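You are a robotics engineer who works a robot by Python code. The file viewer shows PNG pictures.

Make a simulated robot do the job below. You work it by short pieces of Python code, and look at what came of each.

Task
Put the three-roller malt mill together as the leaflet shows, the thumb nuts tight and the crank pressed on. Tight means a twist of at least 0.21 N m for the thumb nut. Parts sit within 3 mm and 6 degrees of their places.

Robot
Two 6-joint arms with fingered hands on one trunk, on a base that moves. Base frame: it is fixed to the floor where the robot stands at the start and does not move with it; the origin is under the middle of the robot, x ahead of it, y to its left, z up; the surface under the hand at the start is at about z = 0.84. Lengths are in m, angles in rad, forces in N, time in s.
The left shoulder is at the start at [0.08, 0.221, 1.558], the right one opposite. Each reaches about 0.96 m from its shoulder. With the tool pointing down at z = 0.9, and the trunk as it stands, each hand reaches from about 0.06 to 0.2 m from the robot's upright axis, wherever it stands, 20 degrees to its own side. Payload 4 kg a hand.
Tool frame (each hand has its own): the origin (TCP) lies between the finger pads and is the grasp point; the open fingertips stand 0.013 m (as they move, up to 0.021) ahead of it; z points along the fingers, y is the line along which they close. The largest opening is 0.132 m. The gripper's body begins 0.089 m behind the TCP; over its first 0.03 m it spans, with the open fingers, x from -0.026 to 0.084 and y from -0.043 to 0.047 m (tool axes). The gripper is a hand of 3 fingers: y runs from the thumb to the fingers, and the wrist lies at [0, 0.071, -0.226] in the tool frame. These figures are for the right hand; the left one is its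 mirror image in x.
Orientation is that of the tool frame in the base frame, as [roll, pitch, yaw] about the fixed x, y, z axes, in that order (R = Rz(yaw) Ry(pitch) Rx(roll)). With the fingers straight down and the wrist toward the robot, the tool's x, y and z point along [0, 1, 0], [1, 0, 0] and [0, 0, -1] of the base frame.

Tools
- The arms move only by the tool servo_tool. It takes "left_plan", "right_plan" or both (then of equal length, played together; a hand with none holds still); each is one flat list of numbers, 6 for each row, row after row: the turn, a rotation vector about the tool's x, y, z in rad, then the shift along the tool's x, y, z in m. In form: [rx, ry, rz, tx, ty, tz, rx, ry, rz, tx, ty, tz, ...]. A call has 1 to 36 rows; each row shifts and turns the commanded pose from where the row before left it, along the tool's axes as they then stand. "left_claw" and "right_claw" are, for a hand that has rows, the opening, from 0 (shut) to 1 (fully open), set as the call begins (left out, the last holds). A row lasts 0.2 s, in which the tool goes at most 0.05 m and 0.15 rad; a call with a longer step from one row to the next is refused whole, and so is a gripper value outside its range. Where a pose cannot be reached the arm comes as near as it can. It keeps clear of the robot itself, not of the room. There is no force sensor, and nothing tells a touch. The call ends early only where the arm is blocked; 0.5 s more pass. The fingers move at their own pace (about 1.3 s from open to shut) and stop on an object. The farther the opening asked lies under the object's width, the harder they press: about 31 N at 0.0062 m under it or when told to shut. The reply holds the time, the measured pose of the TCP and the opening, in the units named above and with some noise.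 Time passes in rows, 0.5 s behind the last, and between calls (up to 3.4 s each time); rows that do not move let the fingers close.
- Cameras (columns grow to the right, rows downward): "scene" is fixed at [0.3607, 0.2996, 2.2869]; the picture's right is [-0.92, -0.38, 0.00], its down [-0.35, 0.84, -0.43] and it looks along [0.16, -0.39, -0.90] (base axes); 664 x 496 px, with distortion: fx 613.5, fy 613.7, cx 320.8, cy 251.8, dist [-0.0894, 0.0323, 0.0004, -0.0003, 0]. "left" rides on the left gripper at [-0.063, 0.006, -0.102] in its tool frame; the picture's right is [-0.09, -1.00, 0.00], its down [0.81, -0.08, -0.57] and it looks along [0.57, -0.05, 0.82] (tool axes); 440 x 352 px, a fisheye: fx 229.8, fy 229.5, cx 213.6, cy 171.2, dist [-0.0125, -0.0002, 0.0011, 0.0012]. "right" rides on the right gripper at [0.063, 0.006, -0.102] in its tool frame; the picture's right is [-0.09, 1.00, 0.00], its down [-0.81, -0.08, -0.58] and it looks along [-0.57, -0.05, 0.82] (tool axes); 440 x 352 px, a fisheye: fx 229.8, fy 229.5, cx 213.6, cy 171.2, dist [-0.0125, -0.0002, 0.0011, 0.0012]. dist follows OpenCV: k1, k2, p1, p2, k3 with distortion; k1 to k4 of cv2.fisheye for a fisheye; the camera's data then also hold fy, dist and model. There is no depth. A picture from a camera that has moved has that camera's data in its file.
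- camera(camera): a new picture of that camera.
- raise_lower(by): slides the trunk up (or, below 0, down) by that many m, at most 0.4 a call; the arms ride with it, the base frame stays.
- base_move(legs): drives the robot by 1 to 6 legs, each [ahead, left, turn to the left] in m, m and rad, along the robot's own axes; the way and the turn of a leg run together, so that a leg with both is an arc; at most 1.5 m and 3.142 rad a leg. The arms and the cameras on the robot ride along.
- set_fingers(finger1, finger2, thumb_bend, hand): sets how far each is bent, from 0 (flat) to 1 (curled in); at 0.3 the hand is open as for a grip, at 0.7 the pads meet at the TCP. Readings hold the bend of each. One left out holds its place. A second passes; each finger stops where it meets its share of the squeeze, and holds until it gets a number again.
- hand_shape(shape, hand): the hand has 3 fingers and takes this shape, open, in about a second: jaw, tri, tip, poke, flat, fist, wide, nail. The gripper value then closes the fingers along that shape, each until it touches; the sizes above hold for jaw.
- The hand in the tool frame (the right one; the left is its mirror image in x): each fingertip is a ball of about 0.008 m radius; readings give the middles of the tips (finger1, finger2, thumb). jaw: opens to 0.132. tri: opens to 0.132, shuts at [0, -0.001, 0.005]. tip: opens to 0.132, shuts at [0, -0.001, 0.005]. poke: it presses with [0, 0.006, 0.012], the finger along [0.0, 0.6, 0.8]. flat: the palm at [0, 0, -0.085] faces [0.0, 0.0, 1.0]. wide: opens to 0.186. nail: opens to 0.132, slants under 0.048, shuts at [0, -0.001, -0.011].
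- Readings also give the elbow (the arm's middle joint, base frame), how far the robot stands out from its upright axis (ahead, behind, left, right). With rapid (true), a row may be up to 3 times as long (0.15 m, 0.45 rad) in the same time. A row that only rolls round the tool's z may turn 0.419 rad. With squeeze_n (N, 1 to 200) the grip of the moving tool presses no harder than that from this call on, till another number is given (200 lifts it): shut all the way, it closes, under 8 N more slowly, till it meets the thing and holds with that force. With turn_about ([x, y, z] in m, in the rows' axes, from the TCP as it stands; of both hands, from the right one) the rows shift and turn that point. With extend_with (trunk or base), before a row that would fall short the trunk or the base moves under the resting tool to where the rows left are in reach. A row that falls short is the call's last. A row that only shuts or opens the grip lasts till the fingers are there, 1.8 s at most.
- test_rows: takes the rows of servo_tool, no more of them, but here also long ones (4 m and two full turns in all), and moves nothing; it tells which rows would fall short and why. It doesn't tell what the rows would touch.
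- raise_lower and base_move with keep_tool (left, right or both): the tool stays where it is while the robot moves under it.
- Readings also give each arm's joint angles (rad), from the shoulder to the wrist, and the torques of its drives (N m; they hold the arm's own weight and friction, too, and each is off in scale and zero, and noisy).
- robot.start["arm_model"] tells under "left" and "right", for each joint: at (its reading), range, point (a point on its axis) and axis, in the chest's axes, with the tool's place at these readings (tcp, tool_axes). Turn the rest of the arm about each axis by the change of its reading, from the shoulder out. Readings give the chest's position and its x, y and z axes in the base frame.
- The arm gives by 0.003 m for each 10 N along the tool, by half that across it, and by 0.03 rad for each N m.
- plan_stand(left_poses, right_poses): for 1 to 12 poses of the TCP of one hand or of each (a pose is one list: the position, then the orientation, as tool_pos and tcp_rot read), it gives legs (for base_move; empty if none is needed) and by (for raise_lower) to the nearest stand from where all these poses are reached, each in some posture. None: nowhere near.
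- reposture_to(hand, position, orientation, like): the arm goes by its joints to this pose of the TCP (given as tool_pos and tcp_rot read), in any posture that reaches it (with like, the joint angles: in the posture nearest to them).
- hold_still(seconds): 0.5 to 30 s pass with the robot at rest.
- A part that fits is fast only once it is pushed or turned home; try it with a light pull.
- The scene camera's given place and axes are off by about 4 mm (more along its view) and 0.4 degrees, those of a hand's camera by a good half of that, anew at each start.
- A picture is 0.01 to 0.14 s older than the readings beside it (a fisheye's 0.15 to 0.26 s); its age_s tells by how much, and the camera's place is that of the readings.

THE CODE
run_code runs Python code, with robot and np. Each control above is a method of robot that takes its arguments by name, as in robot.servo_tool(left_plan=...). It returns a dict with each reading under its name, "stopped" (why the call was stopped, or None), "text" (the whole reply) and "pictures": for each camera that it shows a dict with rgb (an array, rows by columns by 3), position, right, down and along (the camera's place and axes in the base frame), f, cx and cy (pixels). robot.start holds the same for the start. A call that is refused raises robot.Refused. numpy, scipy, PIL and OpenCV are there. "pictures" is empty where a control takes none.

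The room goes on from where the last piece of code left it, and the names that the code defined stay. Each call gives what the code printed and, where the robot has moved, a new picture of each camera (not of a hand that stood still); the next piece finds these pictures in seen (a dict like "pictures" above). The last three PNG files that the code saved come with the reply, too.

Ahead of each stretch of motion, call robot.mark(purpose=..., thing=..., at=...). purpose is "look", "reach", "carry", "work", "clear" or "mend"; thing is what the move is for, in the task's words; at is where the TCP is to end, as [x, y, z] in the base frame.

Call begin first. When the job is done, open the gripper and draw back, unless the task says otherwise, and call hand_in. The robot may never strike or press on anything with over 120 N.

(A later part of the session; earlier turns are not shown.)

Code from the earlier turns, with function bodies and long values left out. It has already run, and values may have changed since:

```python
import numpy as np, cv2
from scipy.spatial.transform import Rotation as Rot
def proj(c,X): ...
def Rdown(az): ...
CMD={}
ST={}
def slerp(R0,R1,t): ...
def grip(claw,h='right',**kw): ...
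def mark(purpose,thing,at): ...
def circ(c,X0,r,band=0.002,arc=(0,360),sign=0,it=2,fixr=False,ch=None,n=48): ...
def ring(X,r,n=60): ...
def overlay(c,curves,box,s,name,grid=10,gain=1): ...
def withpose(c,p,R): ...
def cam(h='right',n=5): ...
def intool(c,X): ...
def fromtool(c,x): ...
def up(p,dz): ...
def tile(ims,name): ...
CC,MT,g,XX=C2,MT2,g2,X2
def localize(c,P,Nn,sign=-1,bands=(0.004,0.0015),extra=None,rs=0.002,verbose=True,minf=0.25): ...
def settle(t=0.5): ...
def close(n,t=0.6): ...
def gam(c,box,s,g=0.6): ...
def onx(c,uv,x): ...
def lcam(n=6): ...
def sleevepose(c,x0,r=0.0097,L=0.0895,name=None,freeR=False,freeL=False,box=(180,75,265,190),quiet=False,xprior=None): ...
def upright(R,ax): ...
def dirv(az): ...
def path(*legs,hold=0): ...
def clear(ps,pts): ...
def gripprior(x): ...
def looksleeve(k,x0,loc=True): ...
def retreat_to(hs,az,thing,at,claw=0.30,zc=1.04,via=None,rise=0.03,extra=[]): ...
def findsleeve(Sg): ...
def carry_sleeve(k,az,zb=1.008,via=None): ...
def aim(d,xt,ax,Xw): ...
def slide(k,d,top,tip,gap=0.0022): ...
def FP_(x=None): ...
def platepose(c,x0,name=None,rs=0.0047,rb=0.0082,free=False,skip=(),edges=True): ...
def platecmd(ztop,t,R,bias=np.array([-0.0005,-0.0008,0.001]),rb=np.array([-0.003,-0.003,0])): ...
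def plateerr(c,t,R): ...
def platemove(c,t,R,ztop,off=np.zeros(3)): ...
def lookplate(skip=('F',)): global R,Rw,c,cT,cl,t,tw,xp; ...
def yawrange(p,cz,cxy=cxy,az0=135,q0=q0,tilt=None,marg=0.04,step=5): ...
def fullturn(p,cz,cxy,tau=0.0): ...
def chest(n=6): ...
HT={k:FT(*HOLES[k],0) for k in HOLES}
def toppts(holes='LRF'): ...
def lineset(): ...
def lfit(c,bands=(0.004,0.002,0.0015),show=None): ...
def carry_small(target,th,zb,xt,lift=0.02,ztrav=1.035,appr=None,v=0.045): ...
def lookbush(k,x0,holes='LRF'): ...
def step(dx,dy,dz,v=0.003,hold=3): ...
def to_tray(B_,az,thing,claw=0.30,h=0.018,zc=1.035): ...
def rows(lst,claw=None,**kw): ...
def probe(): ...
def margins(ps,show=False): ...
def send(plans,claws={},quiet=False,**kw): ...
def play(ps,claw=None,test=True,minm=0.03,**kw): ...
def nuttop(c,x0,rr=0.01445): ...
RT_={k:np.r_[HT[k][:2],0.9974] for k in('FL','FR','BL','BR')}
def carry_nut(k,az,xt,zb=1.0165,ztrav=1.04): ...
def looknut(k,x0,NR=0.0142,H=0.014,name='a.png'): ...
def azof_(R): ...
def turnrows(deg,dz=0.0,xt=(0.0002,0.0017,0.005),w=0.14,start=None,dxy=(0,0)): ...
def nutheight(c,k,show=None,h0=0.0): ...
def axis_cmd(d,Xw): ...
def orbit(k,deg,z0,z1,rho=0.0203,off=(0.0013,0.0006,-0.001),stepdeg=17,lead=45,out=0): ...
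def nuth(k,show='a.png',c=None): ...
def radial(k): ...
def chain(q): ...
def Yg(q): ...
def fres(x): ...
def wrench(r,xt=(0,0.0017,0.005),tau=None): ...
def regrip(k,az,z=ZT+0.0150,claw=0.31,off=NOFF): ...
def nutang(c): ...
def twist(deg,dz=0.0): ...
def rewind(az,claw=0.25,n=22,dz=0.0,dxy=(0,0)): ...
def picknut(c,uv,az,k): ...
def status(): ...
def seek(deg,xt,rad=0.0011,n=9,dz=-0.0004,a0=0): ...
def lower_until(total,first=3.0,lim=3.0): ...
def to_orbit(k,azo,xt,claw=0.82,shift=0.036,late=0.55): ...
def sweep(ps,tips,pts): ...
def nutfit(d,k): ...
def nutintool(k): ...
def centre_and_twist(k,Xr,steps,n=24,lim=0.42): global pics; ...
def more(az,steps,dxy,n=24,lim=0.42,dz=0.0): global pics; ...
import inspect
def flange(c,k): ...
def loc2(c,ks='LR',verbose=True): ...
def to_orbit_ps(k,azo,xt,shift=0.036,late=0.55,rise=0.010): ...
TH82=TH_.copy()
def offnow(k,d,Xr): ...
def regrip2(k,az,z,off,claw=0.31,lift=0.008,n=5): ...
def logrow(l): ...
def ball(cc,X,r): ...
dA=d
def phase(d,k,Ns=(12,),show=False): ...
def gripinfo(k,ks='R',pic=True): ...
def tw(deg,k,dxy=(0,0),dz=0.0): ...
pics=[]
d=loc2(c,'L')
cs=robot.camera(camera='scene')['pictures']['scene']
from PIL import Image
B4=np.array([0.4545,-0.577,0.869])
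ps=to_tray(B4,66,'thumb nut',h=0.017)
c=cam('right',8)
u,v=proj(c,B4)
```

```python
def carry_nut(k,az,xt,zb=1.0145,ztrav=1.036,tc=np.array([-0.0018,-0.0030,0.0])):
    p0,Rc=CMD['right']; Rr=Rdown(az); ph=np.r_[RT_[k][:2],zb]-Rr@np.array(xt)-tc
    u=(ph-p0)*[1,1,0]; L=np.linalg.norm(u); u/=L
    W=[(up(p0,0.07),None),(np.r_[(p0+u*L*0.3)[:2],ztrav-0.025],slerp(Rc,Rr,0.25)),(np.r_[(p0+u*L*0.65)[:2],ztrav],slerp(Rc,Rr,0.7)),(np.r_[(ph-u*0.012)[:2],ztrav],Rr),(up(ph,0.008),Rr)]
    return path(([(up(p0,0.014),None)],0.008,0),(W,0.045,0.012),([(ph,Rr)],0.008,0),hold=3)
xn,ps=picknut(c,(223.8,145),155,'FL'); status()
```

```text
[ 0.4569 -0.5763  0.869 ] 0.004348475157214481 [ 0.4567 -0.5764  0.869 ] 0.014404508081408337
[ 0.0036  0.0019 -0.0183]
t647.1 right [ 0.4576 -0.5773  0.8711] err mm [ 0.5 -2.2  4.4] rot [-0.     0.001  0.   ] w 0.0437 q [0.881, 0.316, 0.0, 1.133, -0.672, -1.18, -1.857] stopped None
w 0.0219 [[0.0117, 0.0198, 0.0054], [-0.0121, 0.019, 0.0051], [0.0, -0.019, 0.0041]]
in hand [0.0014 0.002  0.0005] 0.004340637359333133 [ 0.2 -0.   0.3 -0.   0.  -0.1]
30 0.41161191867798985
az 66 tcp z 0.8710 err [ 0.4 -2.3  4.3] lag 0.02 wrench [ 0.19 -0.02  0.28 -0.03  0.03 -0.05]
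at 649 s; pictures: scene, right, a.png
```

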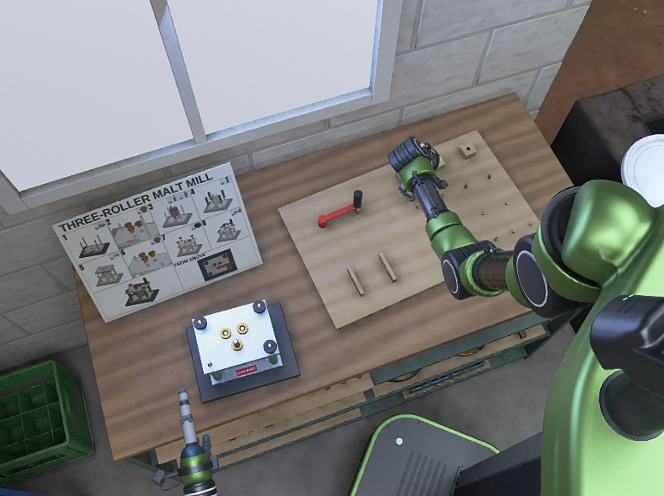

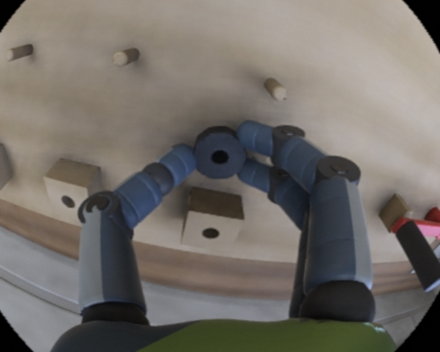

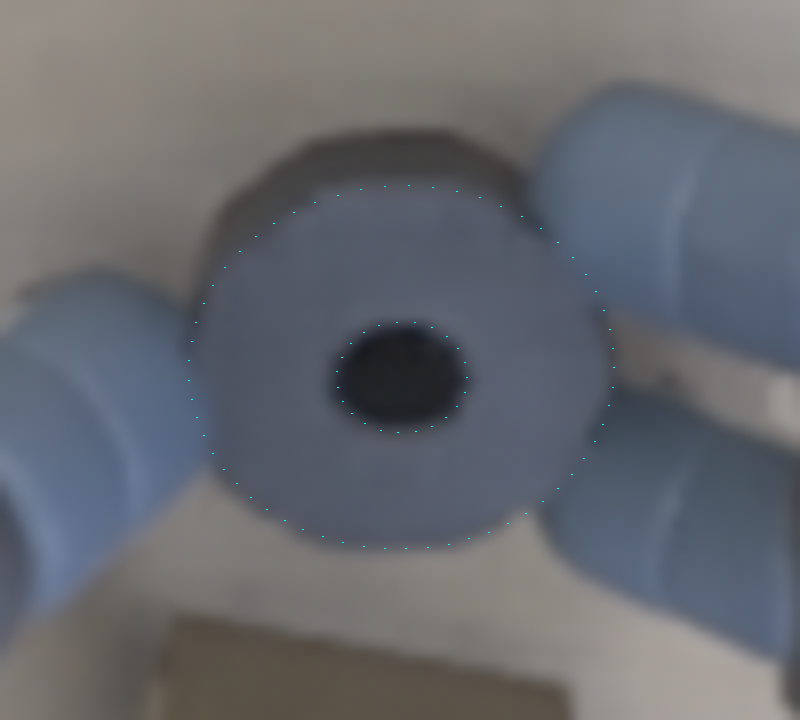

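```python
xn=np.array([0.0005,0.0019,0.0018]); ps=carry_nut('FL',155,xn,zb=1.0135)
mark('carry','thumb nut',up(RT_['FL'],0.02))
r=play(ps); status()
def looknut2(k,x0,ks='LR'):
    c=cam('right',8); d=loc2(c,ks)
    Xb,rb,cT=nuttop(c,x0); tw_=fromtool(d,Xb)
    print('nut top in tool',Xb.round(4),'bore r %.4f'%rb,' top - rod top mm',((tw_-RT_[k])*1000).round(1),'rod in tool',intool(d,RT_[k]).round(4))
    cl=lcam(10); u,v=proj(cl,(tw_+HT[k])/2).round().astype(int)
    ims=[overlay(dict(d,rgb=255*(c['rgb']/255)**0.7),[ring(tw_,0.0144),ring(tw_,rb,24),ring(HT[k],0.0046,24)],(180,100,260,190),8,None,0),
         overlay(dict(cl,rgb=255*(cl['rgb']/255)**0.7),[ring(tw_,0.0144,50),ring(up(tw_,-0.0134),0.008,30),ring(RT_[k],0.003,12),ring(HT[k],0.0046,16)],(u-45,v-45,u+45,v+45),8,None,0).rotate(90,expand=True)]
    tile(ims,'a.png'); return d,Xb
d,Xb=looknut2('FL',xn)
```

```text
t656.1 right [0.7263 0.0768 1.0177] err mm [-0.1 -4.8  2.4] rot [-0.007  0.    -0.001] w 0.0216 q [-0.469, 0.461, 0.0, 1.344, -0.548, -1.358, -2.244] stopped None
az 155 tcp z 1.0177 err [-0.1 -4.8  2.4] lag -0.05 wrench [-0.63 -0.32  0.94  0.08  0.01  0.07]
Traceback (most recent call last):
  File "code268", line 12, in <module>
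    d,Xb=looknut2('FL',xn)
         ~~~~~~~~^^^^^^^^^
  File "code268", line 5, in looknut2
    c=cam('right',8); d=loc2(c,ks)
                        ~~~~^^^^^^
  File "code229", line 10, in loc2
    o=np.mean([FLT[k]-flange(c,k) for k in ks],0);
               ~~~~~~^~~~~~~~~~~~
TypeError: unsupported operand type(s) for -: 'float' and 'NoneType'
at 656 s; pictures: scene, right
```

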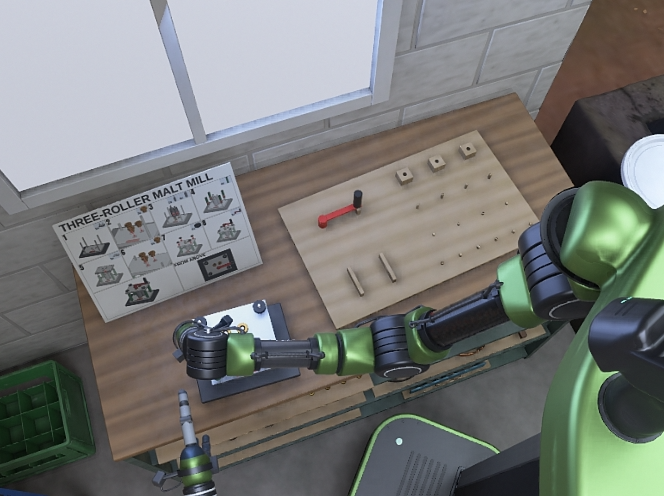

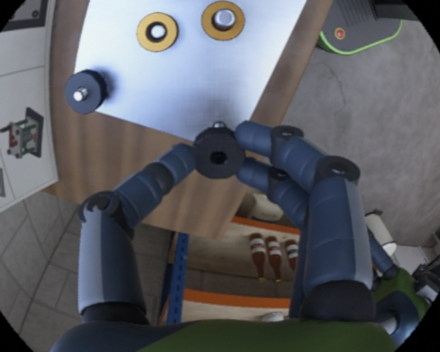

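```python
d,Xb=looknut2('FL',xn,'L')
```

```text
localize: n 35 shift mm [-1.   0.2  1.3] rot [ 0.0011  0.0006 -0.0008] bias px 0.00 res 0.07 true-cmd mm [-1.6 -3.4  4.6] rot [-0.006  0.    -0.003]
seed [-0.7  0.3  0. ] flanges after [array([-0.8,  0.1,  0. ])]
nut top in tool [0.0004 0.0009 0.0018] bore r 0.0043  top - rod top mm [ 1.1 -0.7 20.7] rod in tool [0.0001 0.0023 0.0225]
at 656 s; pictures: a.png
```

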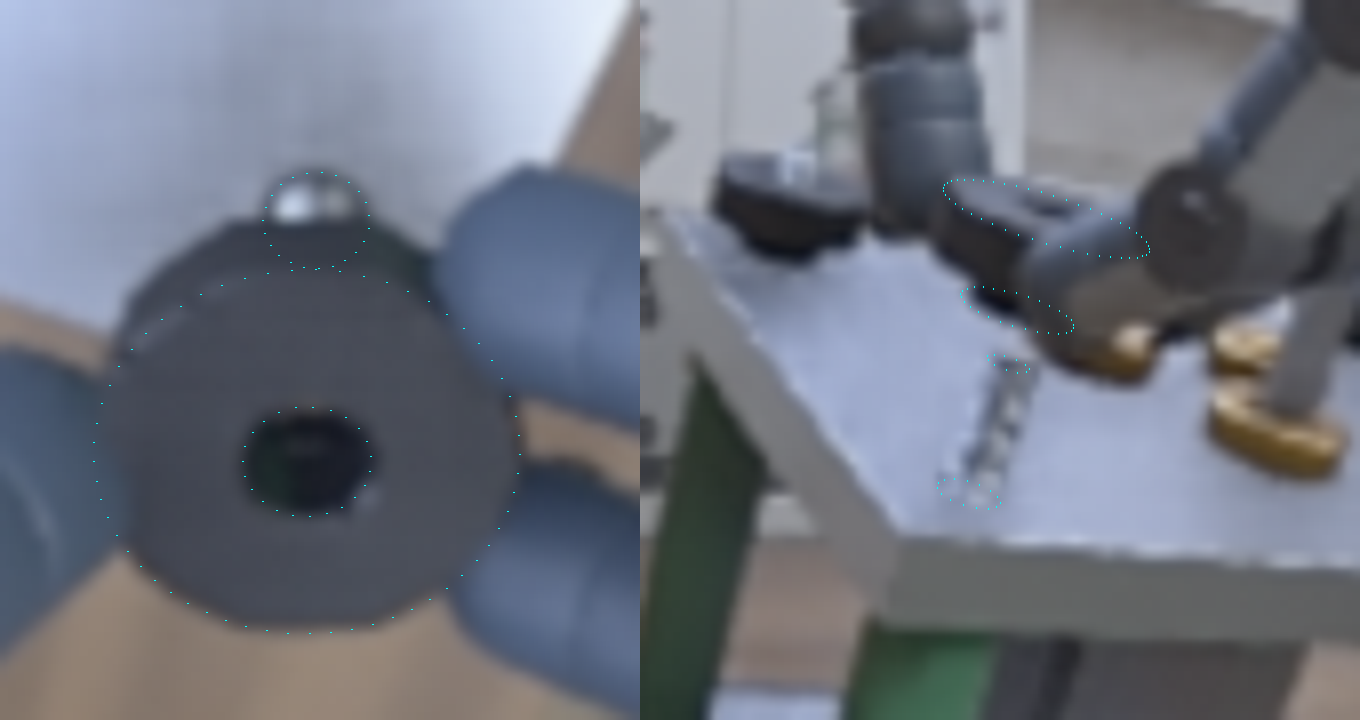

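```python
xt=np.array([0.0004,0.0014,0.015])
mark('carry','thumb nut',up(RT_['FL'],0.002))
p0,R0=CMD['right']; sv=CMD['right']; sh=np.array([-0.0006,0.0006,0])
ps=[(p0+sh*f+[0,0,-dz],R0) for f,dz in ((0.6,0.002),(1,0.0045),(1,0.0065))]
CMD['right']=(p0+sh+[0,0,-0.0068],R0); ps+=seek(-20,xt,rad=0.0007,n=7,dz=-0.0025); CMD['right']=sv
play(ps,quiet=True); W=status(); d,Xb=looknut2('FL',xn,'L')
```

```text
az 175 tcp z 1.0098 err [-0.8 -1.9  3.8] lag -0.28 wrench [ 0.92 -0.21 -0.27 -0.03 -0.02 -0.06]
localize: n 32 shift mm [-0.4  0.9  0.3] rot [ 0.0007  0.0003 -0.0034] bias px 0.01 res 0.06 true-cmd mm [-1.7 -4.1  4.4] rot [-0.002 -0.002 -0.009]
seed [-1.3 -2.4  0. ] flanges after [array([-0.5,  1. ,  0. ])]
nut top in tool [0.0001 0.0012 0.0018] bore r 0.0045  top - rod top mm [ 0.2 -0.3 11.2] rod in tool [-0.0003  0.0015  0.013 ]
at 659 s; pictures: scene, right, a.png
```

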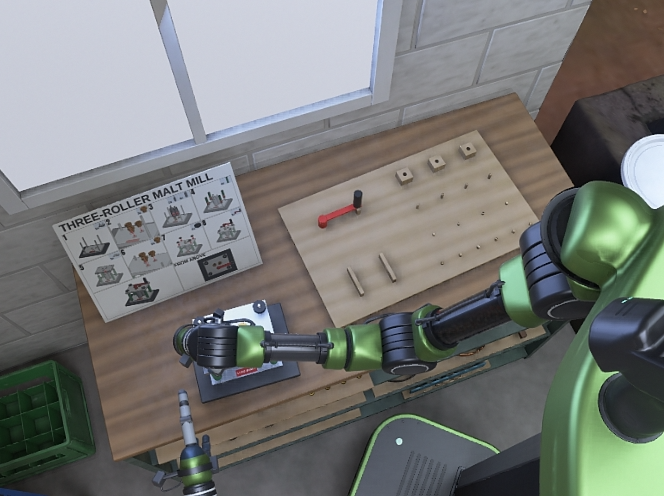

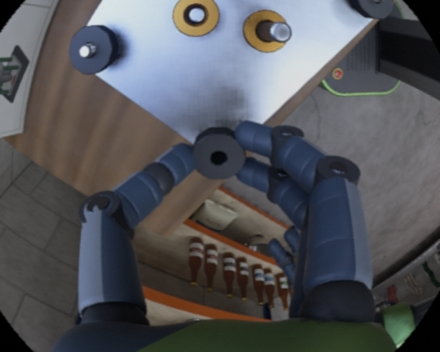

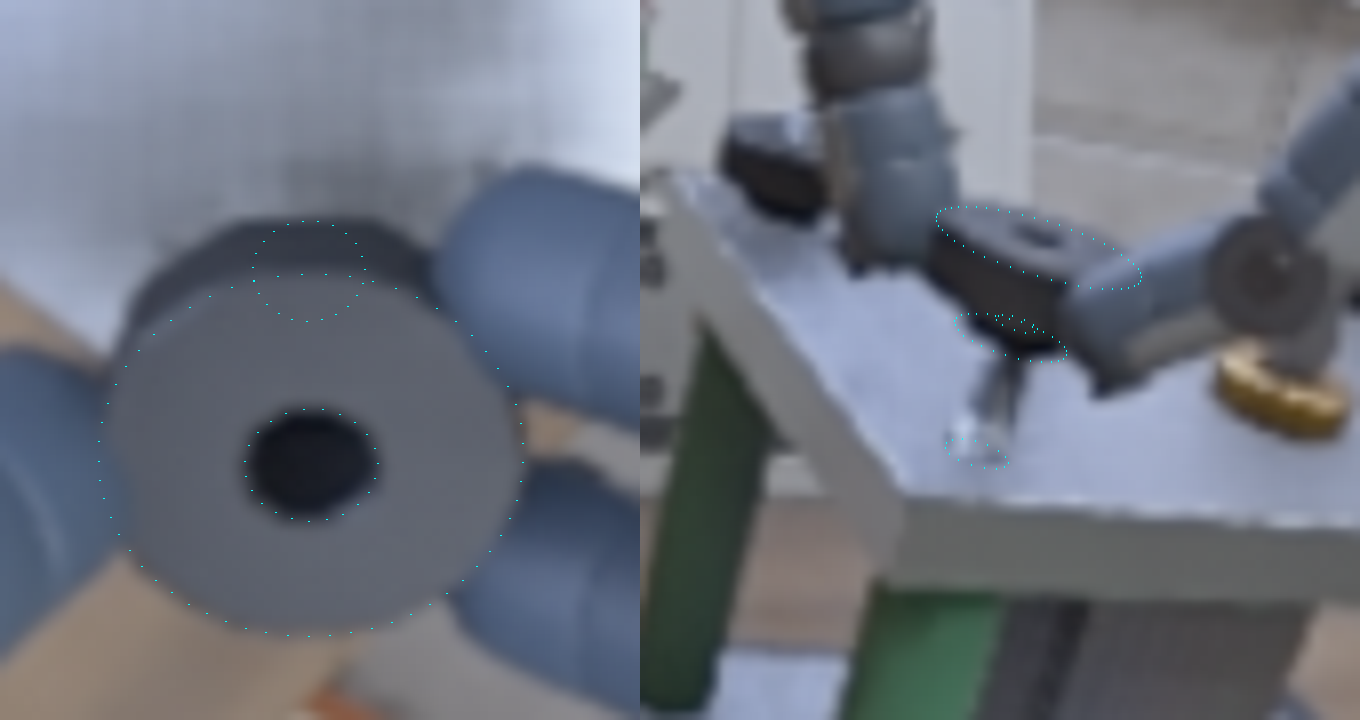

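```python
rows([(0,0.3,-2),(0,0.4,-4.5),(0,0.4,-7),(0,0.4,-9.5),(0,0.4,-11.2),(0,0.4,-11.2),(0,0.4,-11.2)],quiet=True); W=status(); d,Xb=looknut2('FL',xn,'L')
```

```text
az 175 tcp z 0.9991 err [-0.8 -2.3  4.3] lag -0.28 wrench [ 2.87 -1.11 -0.94  0.01  0.05  0.04]
Traceback (most recent call last):
  File "code271", line 1, in <module>
    rows([(0,0.3,-2),(0,0.4,-4.5),(0,0.4,-7),(0,0.4,-9.5),(0,0.4,-11.2),(0,0.4,-11.2),(0,0.4,-11.2)],quiet=True); W=status(); d,Xb=looknut2('FL',xn,'L')
                                                                                                                                   ~~~~~~~~^^^^^^^^^^^^^
  File "code268", line 5, in looknut2
    c=cam('right',8); d=loc2(c,ks)
                        ~~~~^^^^^^
  File "code229", line 10, in loc2
    o=np.mean([FLT[k]-flange(c,k) for k in ks],0);
               ~~~~~~^~~~~~~~~~~~
TypeError: unsupported operand type(s) for -: 'float' and 'NoneType'
at 660 s; pictures: scene, right
```

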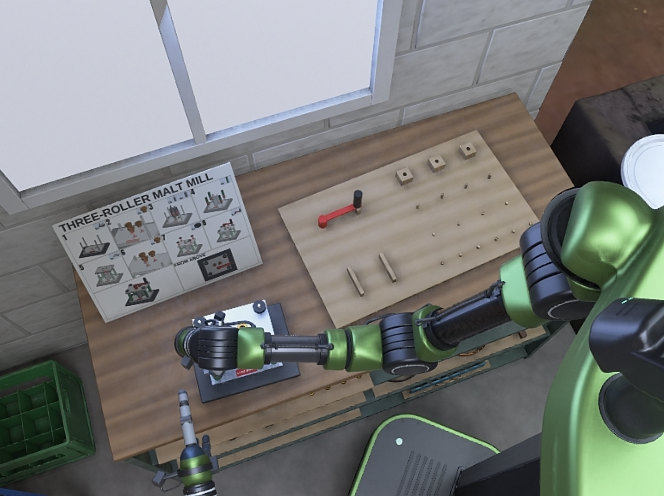

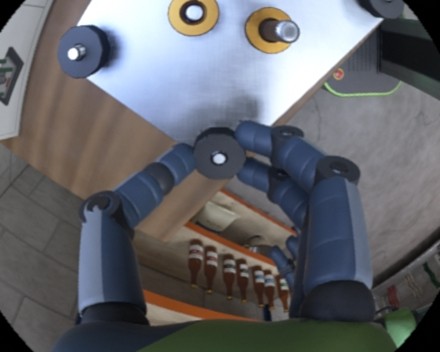

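```python
xt=np.array([0.0002,0.0012,0.005])
mark('work','thumb nut',up(RT_['FL'],-0.001))
p0,R0=CMD['right']; st=(p0+[-0.0006,0.0003,-0.0015],R0)
ps=[(p0+[-0.0003,0.0002,-0.0008],R0),st]+turnrows(80,-0.0006,xt,start=st); ps+=[ps[-1]]*2
print(margins(ps)); play(ps,quiet=True); W=status()
c=cam('right',8); gam(c,(170,110,270,200),8,0.7).save('a.png')
```

```text
0.2028889976562902
az 95 tcp z 0.9963 err [-0.5 -4.8  3.6] lag 0.07 wrench [-0.16  0.71 -4.96  0.04  0.01 -0.14]
at 663 s; pictures: scene, right, a.png
```

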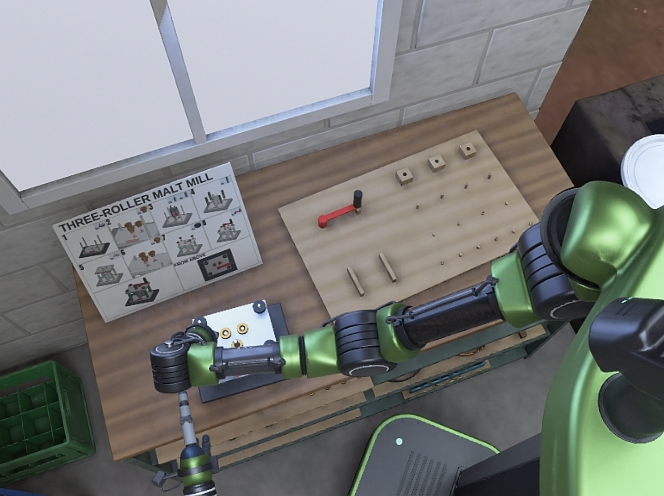

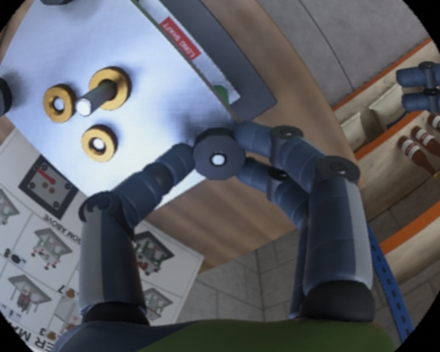

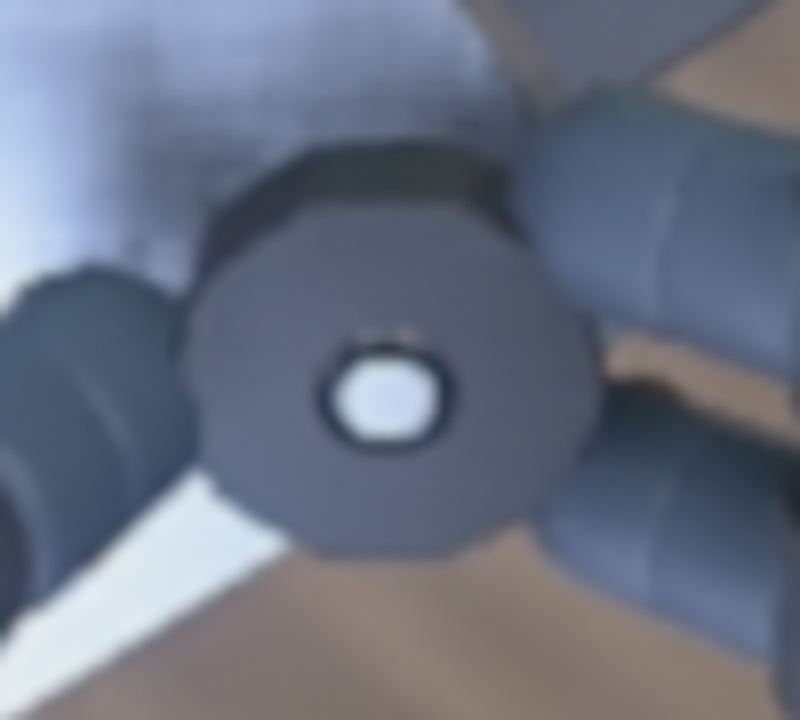

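```python
ps,off=to_orbit_ps('FL',175,xt,shift=0.036,late=0.55,rise=0.010); print(off,len(ps),margins(ps))
TH_=TH82.copy()
print('thumb to shaft',sweep(ps,[TH_],[HT['F']+off]),'to BL',sweep(ps,[TH_],[HT['BL']+off]))
play(ps[:5],0.36,squeeze_n=200,quiet=True); r=play(ps[5:],0.82,quiet=True); status(); print(r['right_fingertips'])
def nuth2(k,ks='L'):
    c=cam('right',10); 
    try: d=loc2(c,ks,verbose=False)
    except Exception: 
        o=np.array([-0.0015,-0.0007,0.0008]); c2=dict(c); c2['position']=c['position']+o; c2['tp']=(c['tp'][0]+o,c['tp'][1]); d=localize(c2,*toppts(''),bands=(0.003,0.0012,0.001),verbose=False)
    h,r_,Xr=nutfit(d,k); cl=lcam(10)
    print('nut top - rod top %.1f'%(h*1000),'rod seen - model',((Xr-RT_[k])*1000).round(1),'thumb',((fromtool(d,c['tips'][2])-Xr)*1000).round(1),'phase',phase(d,k,(10,)))
    u,v=proj(d,RT_[k]).round().astype(int); u2,v2=proj(cl,RT_[k]).round().astype(int)
    tile([overlay(dict(d,rgb=255*(c['rgb']/255)**0.7),[ring(Xr,0.0031,24),ring(up(Xr,h),0.0144,72)],(u-45,v-50,u+45,v+40),8,None,0),overlay(dict(cl,rgb=255*(cl['rgb']/255)**0.7),[ring(up(RT_[k],h),0.0144),ring(HT[k],0.008,24)],(u2-40,v2-40,u2+40,v2+40),9,None,0).rotate(90,expand=True)],'a.png')
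    return h,d,Xr
h,d,Xr=nuth2('FL'); print(offnow('FL',d,Xr))
```

```text
[ 0.0013  0.0044 -0.0005] 14 0.19963614799975016
thumb to shaft 0.04698868052581547 to BL 0.03197370973233865
az 175 tcp z 1.0037 err [-0.2 -3.2  4. ] lag -0.05 wrench [-0.46 -0.11  0.27 -0.03 -0.03 -0.03]
[[0.0115, 0.0626, 0.0056], [-0.0109, 0.0618, 0.0045], [-0.0002, -0.0627, 0.0039]]
nut top - rod top -1.4 rod seen - model [-0.1  0.6  0. ] thumb [30.5 -4.8  2.9] phase {10: (np.float64(23.6), np.float64(0.083), np.float64(0.105), 142)}
[-0.0009  0.0069 -0.0045]
at 667 s; pictures: scene, right, a.png
```

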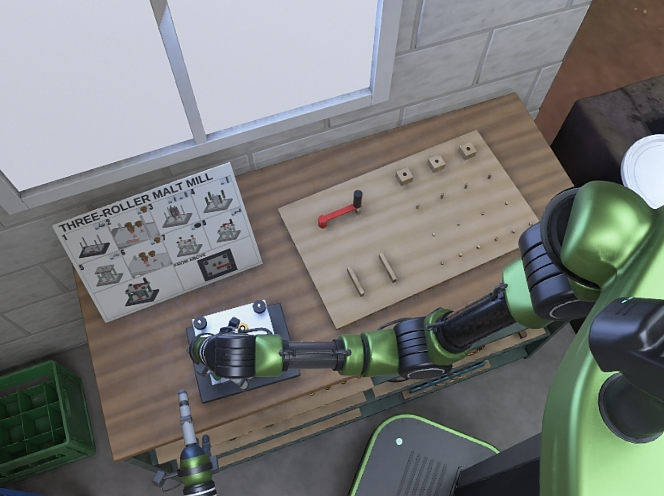

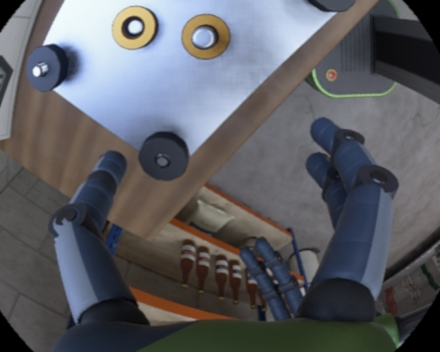

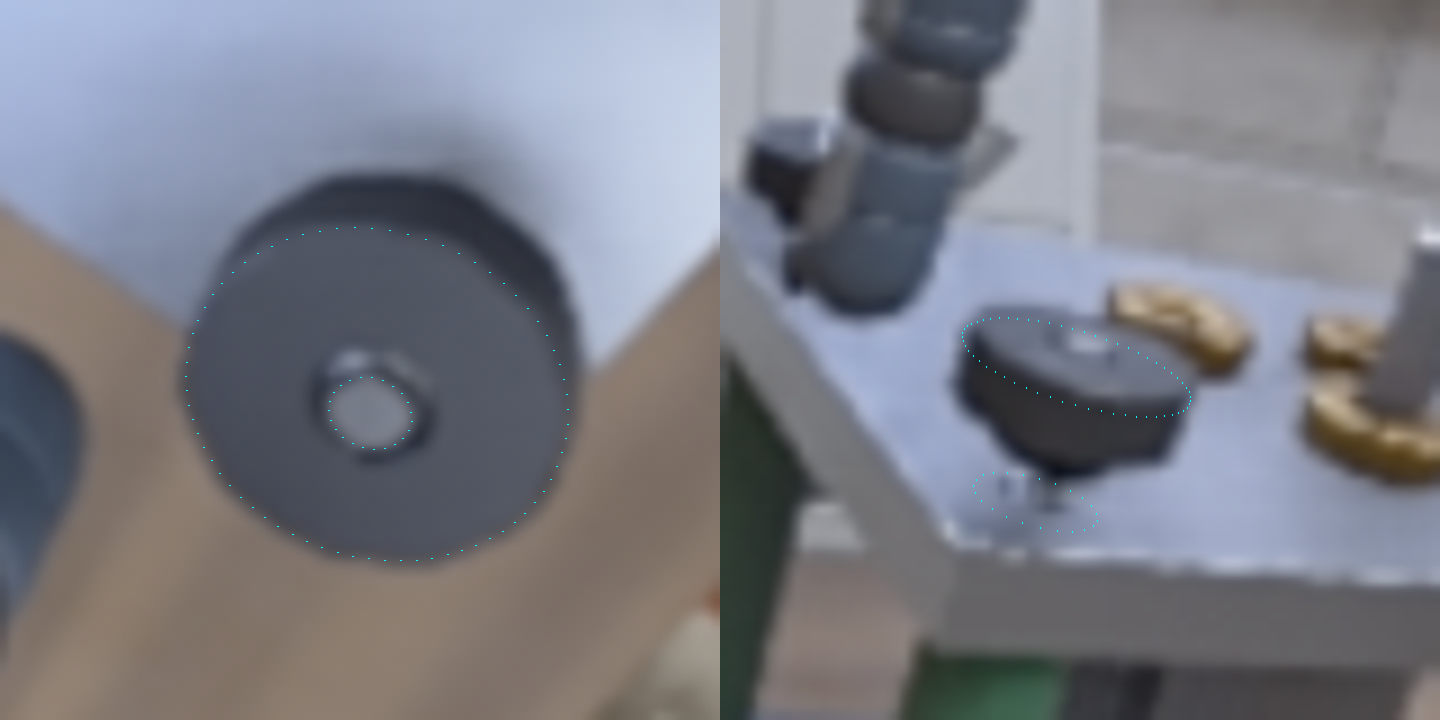

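```python
c=cam('right',10); cT=withpose(c,*MT['right']); cT['tp']=(np.zeros(3),np.eye(3))
for dz in (-0.002,0.0005,0.002):
    z=c['tp'][0][2]+dz-0.9974
    Xq,rr,e=circ(cT,[0.0,-0.033,z],0.0031,band=0.003,sign=-1,it=4,fixr=True)
    X2,r2,e2=circ(cT,up(Xq,0.0012),0.0144,band=0.0015,it=3,arc=(100,260))
    p,Rc=CMD['right']; print(dz,Xq.round(4),'cmd-frame rod - model',((p+Rc@Xq-RT_['FL'])*1000).round(1),'nut r',r2)
print(intool(d,Xr), d['tp'][0]-c['tp'][0], Rot.from_matrix(d['tp'][1]@c['tp'][1].T).as_rotvec(), Rot.from_matrix(c['tp'][1]@CMD['right'][1].T).as_rotvec())
```

```text
-0.002 [-0.0004 -0.0309  0.0039] cmd-frame rod - model [-2.   5.  -1.6] nut r 0.014457591945651516
0.0005 [-0.002  -0.0317  0.0064] cmd-frame rod - model [-1.1  6.6 -4.1] nut r 0.014787773524222031
0.002 [-0.0029 -0.0322  0.0079] cmd-frame rod - model [-0.5  7.5 -5.6] nut r 0.014985858145135783
[-0.0023 -0.0319  0.0068] [ 0.0006 -0.0025  0.0009] [ 0.001   0.0002 -0.0003] [-0.0075  0.     -0.0015]
at 667 s; pictures: none, as the robot has not moved
```

```python
off=np.array([0.0,0.0058,-0.0045])
mark('work','thumb nut',up(HT['FL'],0.016))
ps=orbit('FL',720,0.9925,0.9905,rho=0.0183,off=off,stepdeg=20); print(len(ps),margins(ps),sweep(ps,[TH_],[HT['F']+off]))
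play(ps,quiet=True); settle(0.5); status(); radial('FL'); h,d,Xr=nuth2('FL')
```

```text
36 0.4318986341342881 0.05424970768025659
az 175 tcp z 0.9942 err [ 0.9 -1.5  3.8] lag 0.18 wrench [-5.7  -1.89 -0.24  0.03  0.01 -0.07]
  angle 10 cmd r 18.4 read r 21.5 z 13.3 tip [ 0.0005 -0.0658  0.0034] [0.4, 10.74, 0.43, 6.27, -0.04, -1.2, -0.06]
nut top - rod top -3.7 rod seen - model [-0.1  0.6  0. ] thumb [19.7 -1.5 -6.7] phase {10: (np.float64(33.8), np.float64(0.082), np.float64(0.121), 173)}
at 675 s; pictures: scene, right, a.png
```

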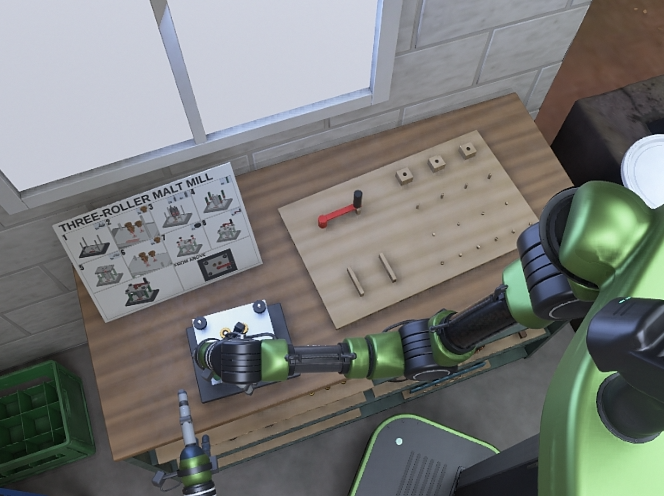

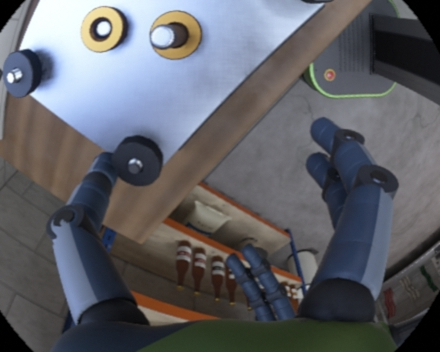

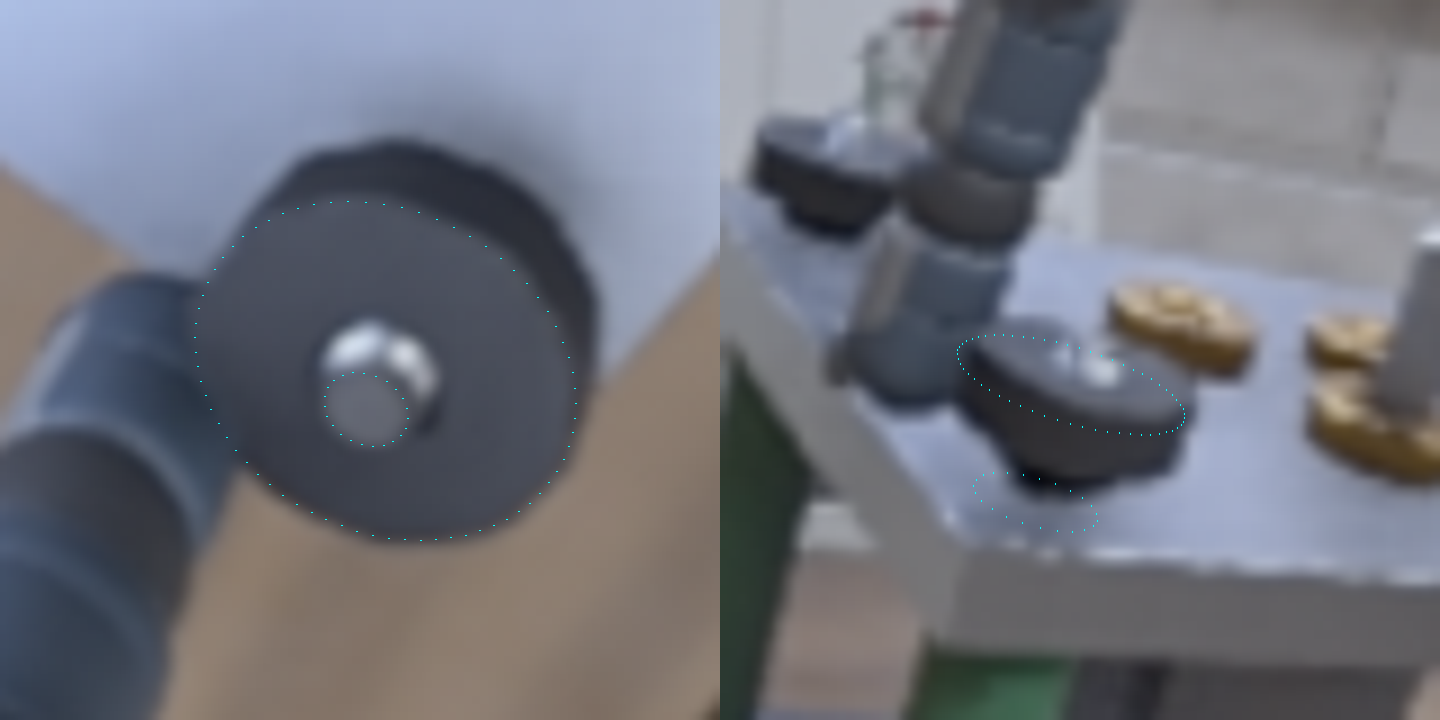

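```python
ps=orbit('FL',720,0.9900,0.9888,rho=0.0183,off=off,stepdeg=20); print(len(ps),margins(ps))
play(ps,quiet=True); settle(0.5); status(); radial('FL'); h,d,Xr=nuth2('FL')
```

```text
36 0.43546927612450537
az 175 tcp z 0.9917 err [ 1.8 -2.4  3. ] lag 0.18 wrench [-6.09 -1.44  0.03  0.   -0.   -0.15]
  angle 10 cmd r 18.4 read r 21.4 z 11.3 tip [ 0.     -0.0648  0.0028] [-0.02, 10.82, 0.81, 6.33, 0.02, -1.24, 0.03]
nut top - rod top -6.0 rod seen - model [-0.1  0.5  0. ] thumb [19.1 -0.6 -6.8] phase {10: (np.float64(15.8), np.float64(0.169), np.float64(0.14), 173)}
at 684 s; pictures: scene, a.png
```

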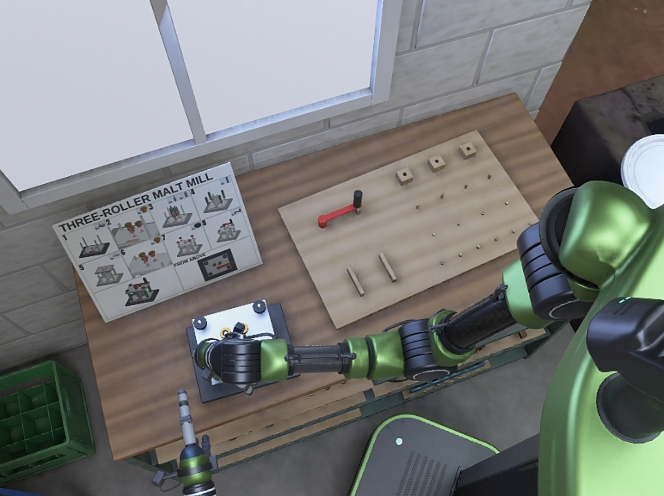

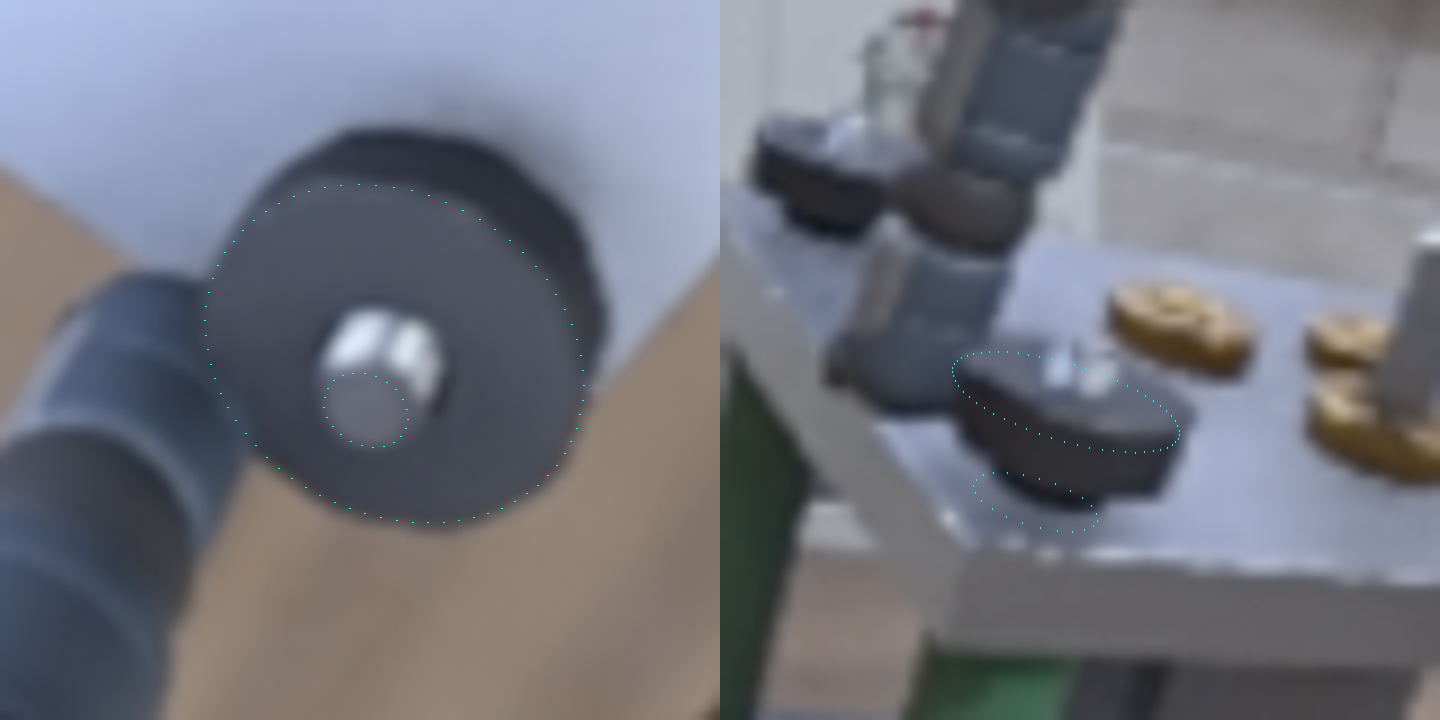

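```python
ps=orbit('FL',360,0.9888,0.9885,rho=0.0183,off=off,stepdeg=20)
play(ps,quiet=True)
mark('reach','thumb nut',up(HT['FL'],0.015))
r=regrip2('FL',180,0.9890,np.array([0.0008,0.0048,0]),claw=0.30,lift=0.003,n=3); status(); pics=[]; gripinfo('FL'); 
c=cam('right',10); d=localize(dict(c,position=c['position']+[-0.001,-0.0015,0.0008],tp=(c['tp'][0]+[-0.001,-0.0015,0.0008],c['tp'][1])),*toppts(''),bands=(0.003,0.0012,0.001)); print(nutfit(d,'FL')[:2],intool(d,up(RT_['FL'],-0.0064))); tile(pics,'a.png')
```

```text
az 180 tcp z 0.9928 err [-0.1 -3.6  3.8] lag -0.13 wrench [-0.07 -0.18 -0.35  0.03 -0.    0.03]
   phase 17.2 amp 0.16 phase-az 17.4 nut in tool [-0.9  0.9  2.5] tip y [ 27.   27.4 -26.8] tip h [np.float64(10.7), np.float64(10.9), np.float64(13.6)]
localize: n 27 shift mm [-0.3 -0.6 -0.5] rot [ 0.0057  0.0003 -0.0016] bias px 0.03 res 0.07 true-cmd mm [-1.6 -5.3  4.6] rot [-0.004  0.001 -0.004]
(np.float64(-0.0058000000000000135), 0.0148) [-0.0006  0.0006  0.0026]
at 691 s; pictures: scene, right, a.png
```

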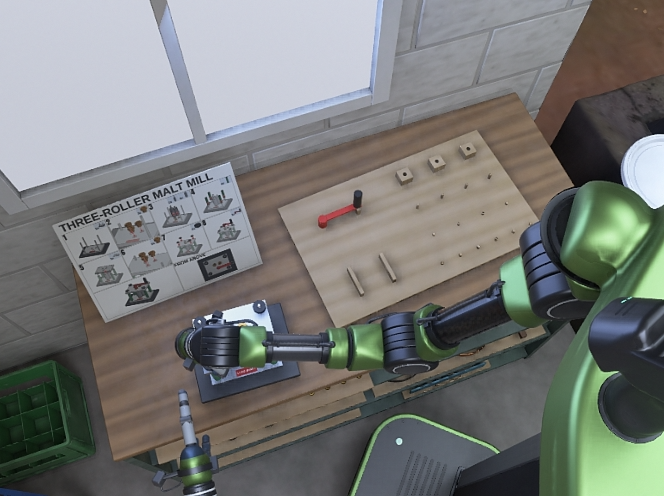

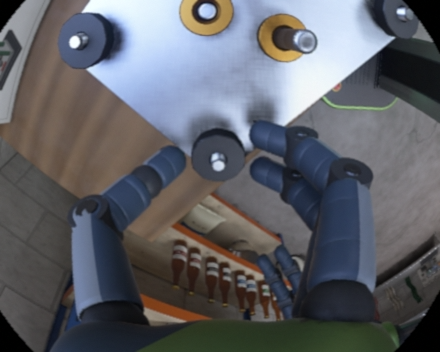

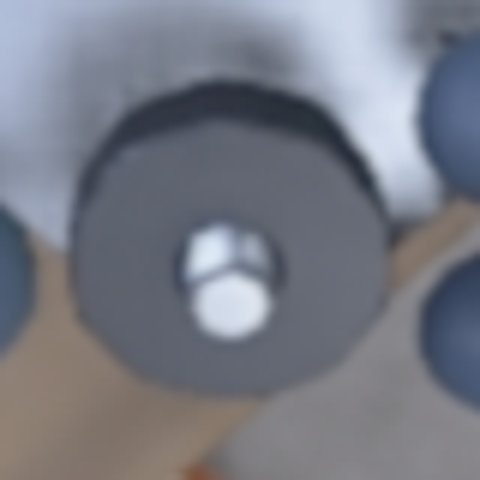

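```python
p,Rc=CMD['right']; pe=p+Rc@np.array([-0.0009,-0.0005,0]); pe[2]=p[2]-0.0012
play([(pe,Rc)]*2,quiet=True,test=False); pics=[]
r=close(17); status(); gripinfo('FL')
mark('work','thumb nut',up(HT['FL'],0.015))
t=np.array(ST['r']['right_fingertips'])
if abs(t[:,1]).min()>0.0135:
    for s_ in (24,22):
        W,ph=tw(s_,'FL',dz=-0.0004); t=np.array(ST['r']['right_fingertips'])
        if W[5]<-0.42 or abs(t[:,1]).min()<0.0135: break
tile(pics,'a.png')
```

```text
w 0.0233 [[0.0118, 0.0213, 0.005], [-0.0125, 0.0165, 0.0035], [0.0006, -0.02, 0.0039]]
az 180 tcp z 0.9912 err [-0.7 -0.4  3.4] lag 0.28 wrench [-1.54 -3.51 -1.5  -0.01 -0.03 -0.09]
   phase 16.0 amp 0.12 phase-az 15.7 nut in tool [2.5 1.5 1.6] tip y [ 21.3  16.5 -20. ] tip h [np.float64(10.0), np.float64(11.3), np.float64(11.2)]
az 156 tcp z 0.9910 err [ 0.6 -1.3  3.6] lag 0.55 wrench [-3.66 -2.15 -0.77  0.02  0.02 -0.29]
   phase 32.2 amp 0.16 phase-az 19.7 nut in tool [3.  1.1 0.7] tip y [ 19.5  14.7 -19. ] tip h [np.float64(10.1), np.float64(9.6), np.float64(11.2)]
az 134 tcp z 0.9909 err [ 0.8 -4.3  3.9] lag 0.27 wrench [-5.    0.87 -1.81 -0.06 -0.05 -0.17]
   phase 20.4 amp 0.18 phase-az 30.2 nut in tool [2.  0.8 0.6] tip y [ 18.2  14.6 -17. ] tip h [np.float64(10.1), np.float64(9.9), np.float64(12.4)]
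at 697 s; pictures: scene, right, a.png
```

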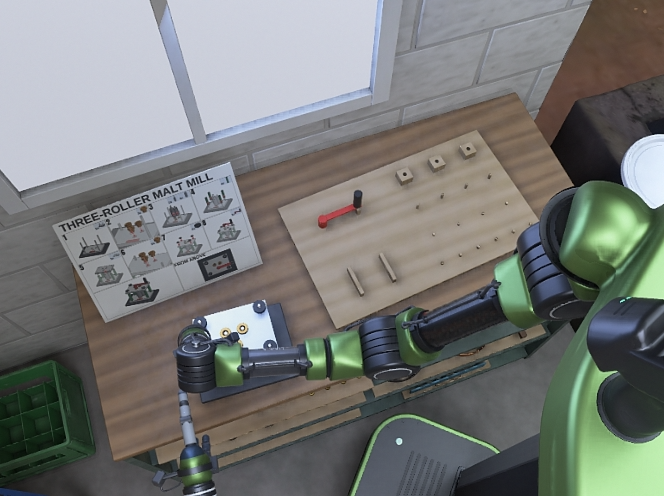

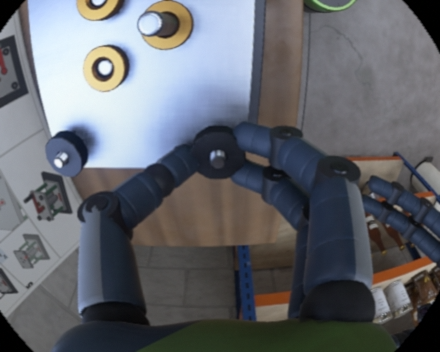

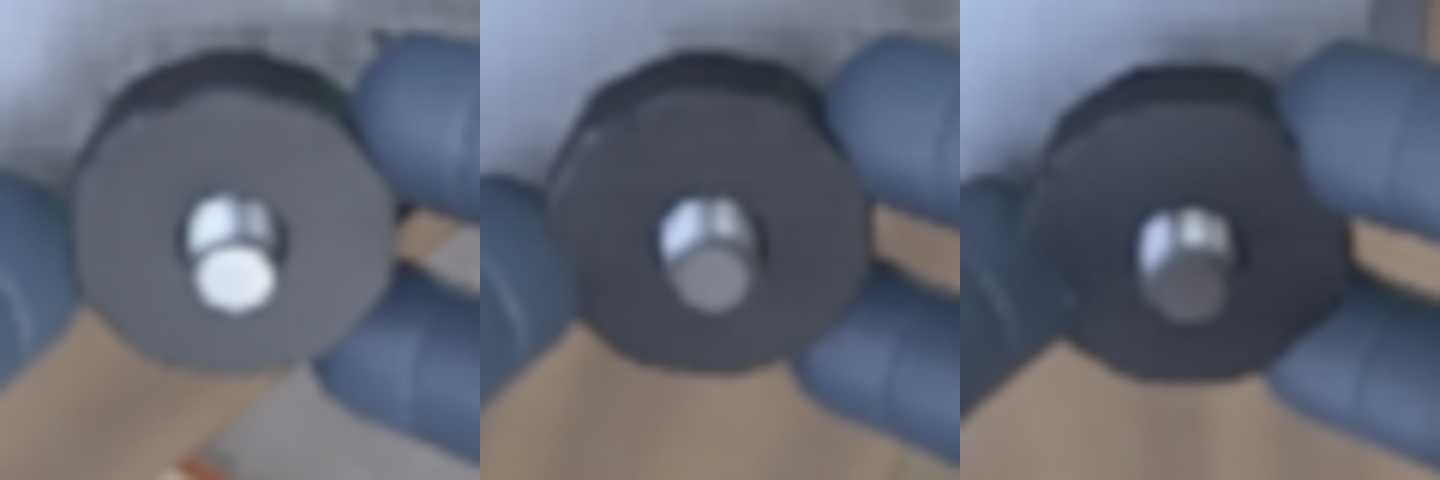

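```python
pics=[]
p,Rc=CMD['right']; dxy=(Rc@np.array([0.0005,-0.0005,0]))[:2]
ps=turnrows(15,-0.0010,xt=(0.0,0.0010,0.005),w=0.10,dxy=dxy)
r=send({'right':ps+[ps[-1]]},{'right':0.0},quiet=True,squeeze_n=22); W=status(); gripinfo('FL'); t=np.array(ST['r']['right_fingertips'])
if W[5]>-0.42 and abs(t[:,1]).min()>0.0125: W,ph=tw(13,'FL')
tile(pics,'a.png')
```

```text
az 119 tcp z 0.9908 err [ 0.6 -4.4  4.8] lag 0.71 wrench [-4.12  2.11 -4.21 -0.03  0.02 -0.34]
   phase 15.6 amp 0.14 phase-az 3.9 nut in tool [1.4 1.1 0.6] tip y [ 16.7  14.6 -16.9] tip h [np.float64(11.0), np.float64(9.9), np.float64(10.2)]
az 106 tcp z 0.9917 err [ 0.3 -3.3  5.7] lag 0.53 wrench [-3.61  1.6  -2.58  0.07  0.07 -0.34]
   phase 9.7 amp 0.28 phase-az 11.1 nut in tool [0.7 1.4 0.7] tip y [ 16.3  12.8 -16.3] tip h [np.float64(11.2), np.float64(10.1), np.float64(11.6)]
at 699 s; pictures: scene, right, a.png
```

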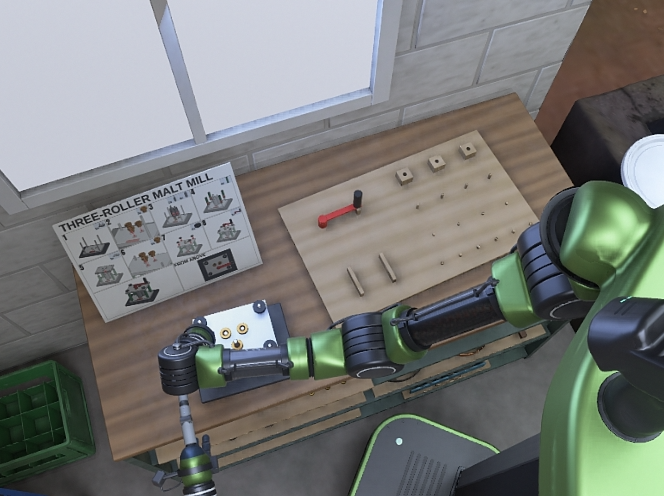

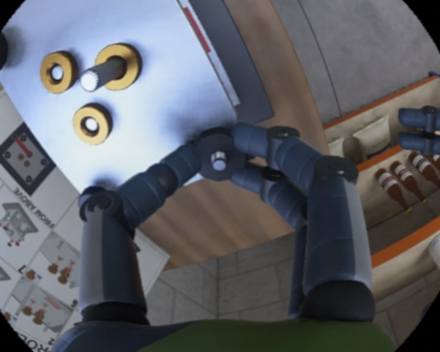

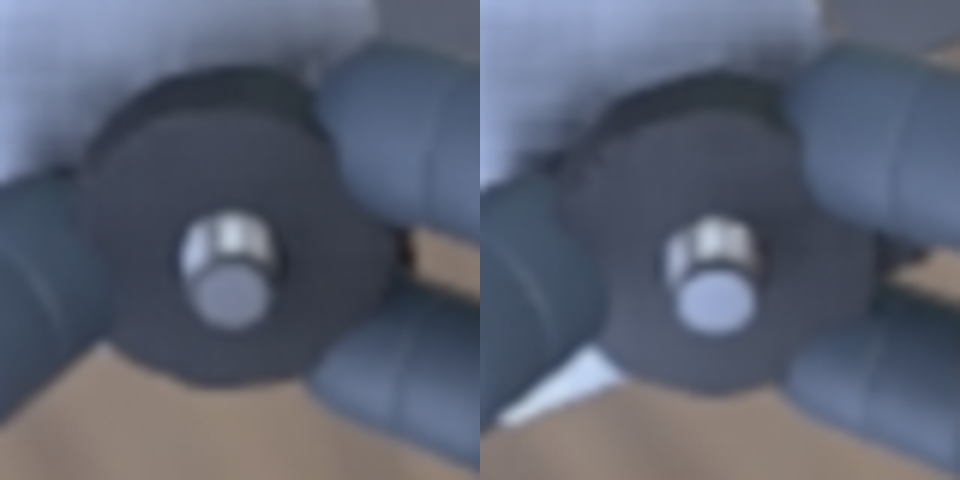

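```python
pics=[]
p,Rc=CMD['right']; dxy=(Rc@np.array([0.0004,0.0,0]))[:2]
ps=turnrows(13,-0.0003,xt=(0.0,0.0010,0.005),w=0.10,dxy=dxy); print(margins(ps))
r=send({'right':ps+[ps[-1]]},{'right':0.0},quiet=True,squeeze_n=24); W=status(); gripinfo('FL'); tile(pics,'a.png')
```

```text
0.20197174775701976
az 93 tcp z 0.9898 err [-1.4 -4.5  4.1] lag 0.70 wrench [ 1.95  3.12 -4.86  0.02  0.03 -0.41]
   phase 12.0 amp 0.14 phase-az 26.3 nut in tool [-1.2  1.1  0.2] tip y [ 13.1  14.6 -16.3] tip h [np.float64(10.2), np.float64(9.4), np.float64(11.0)]
at 700 s; pictures: scene, right, a.png
```

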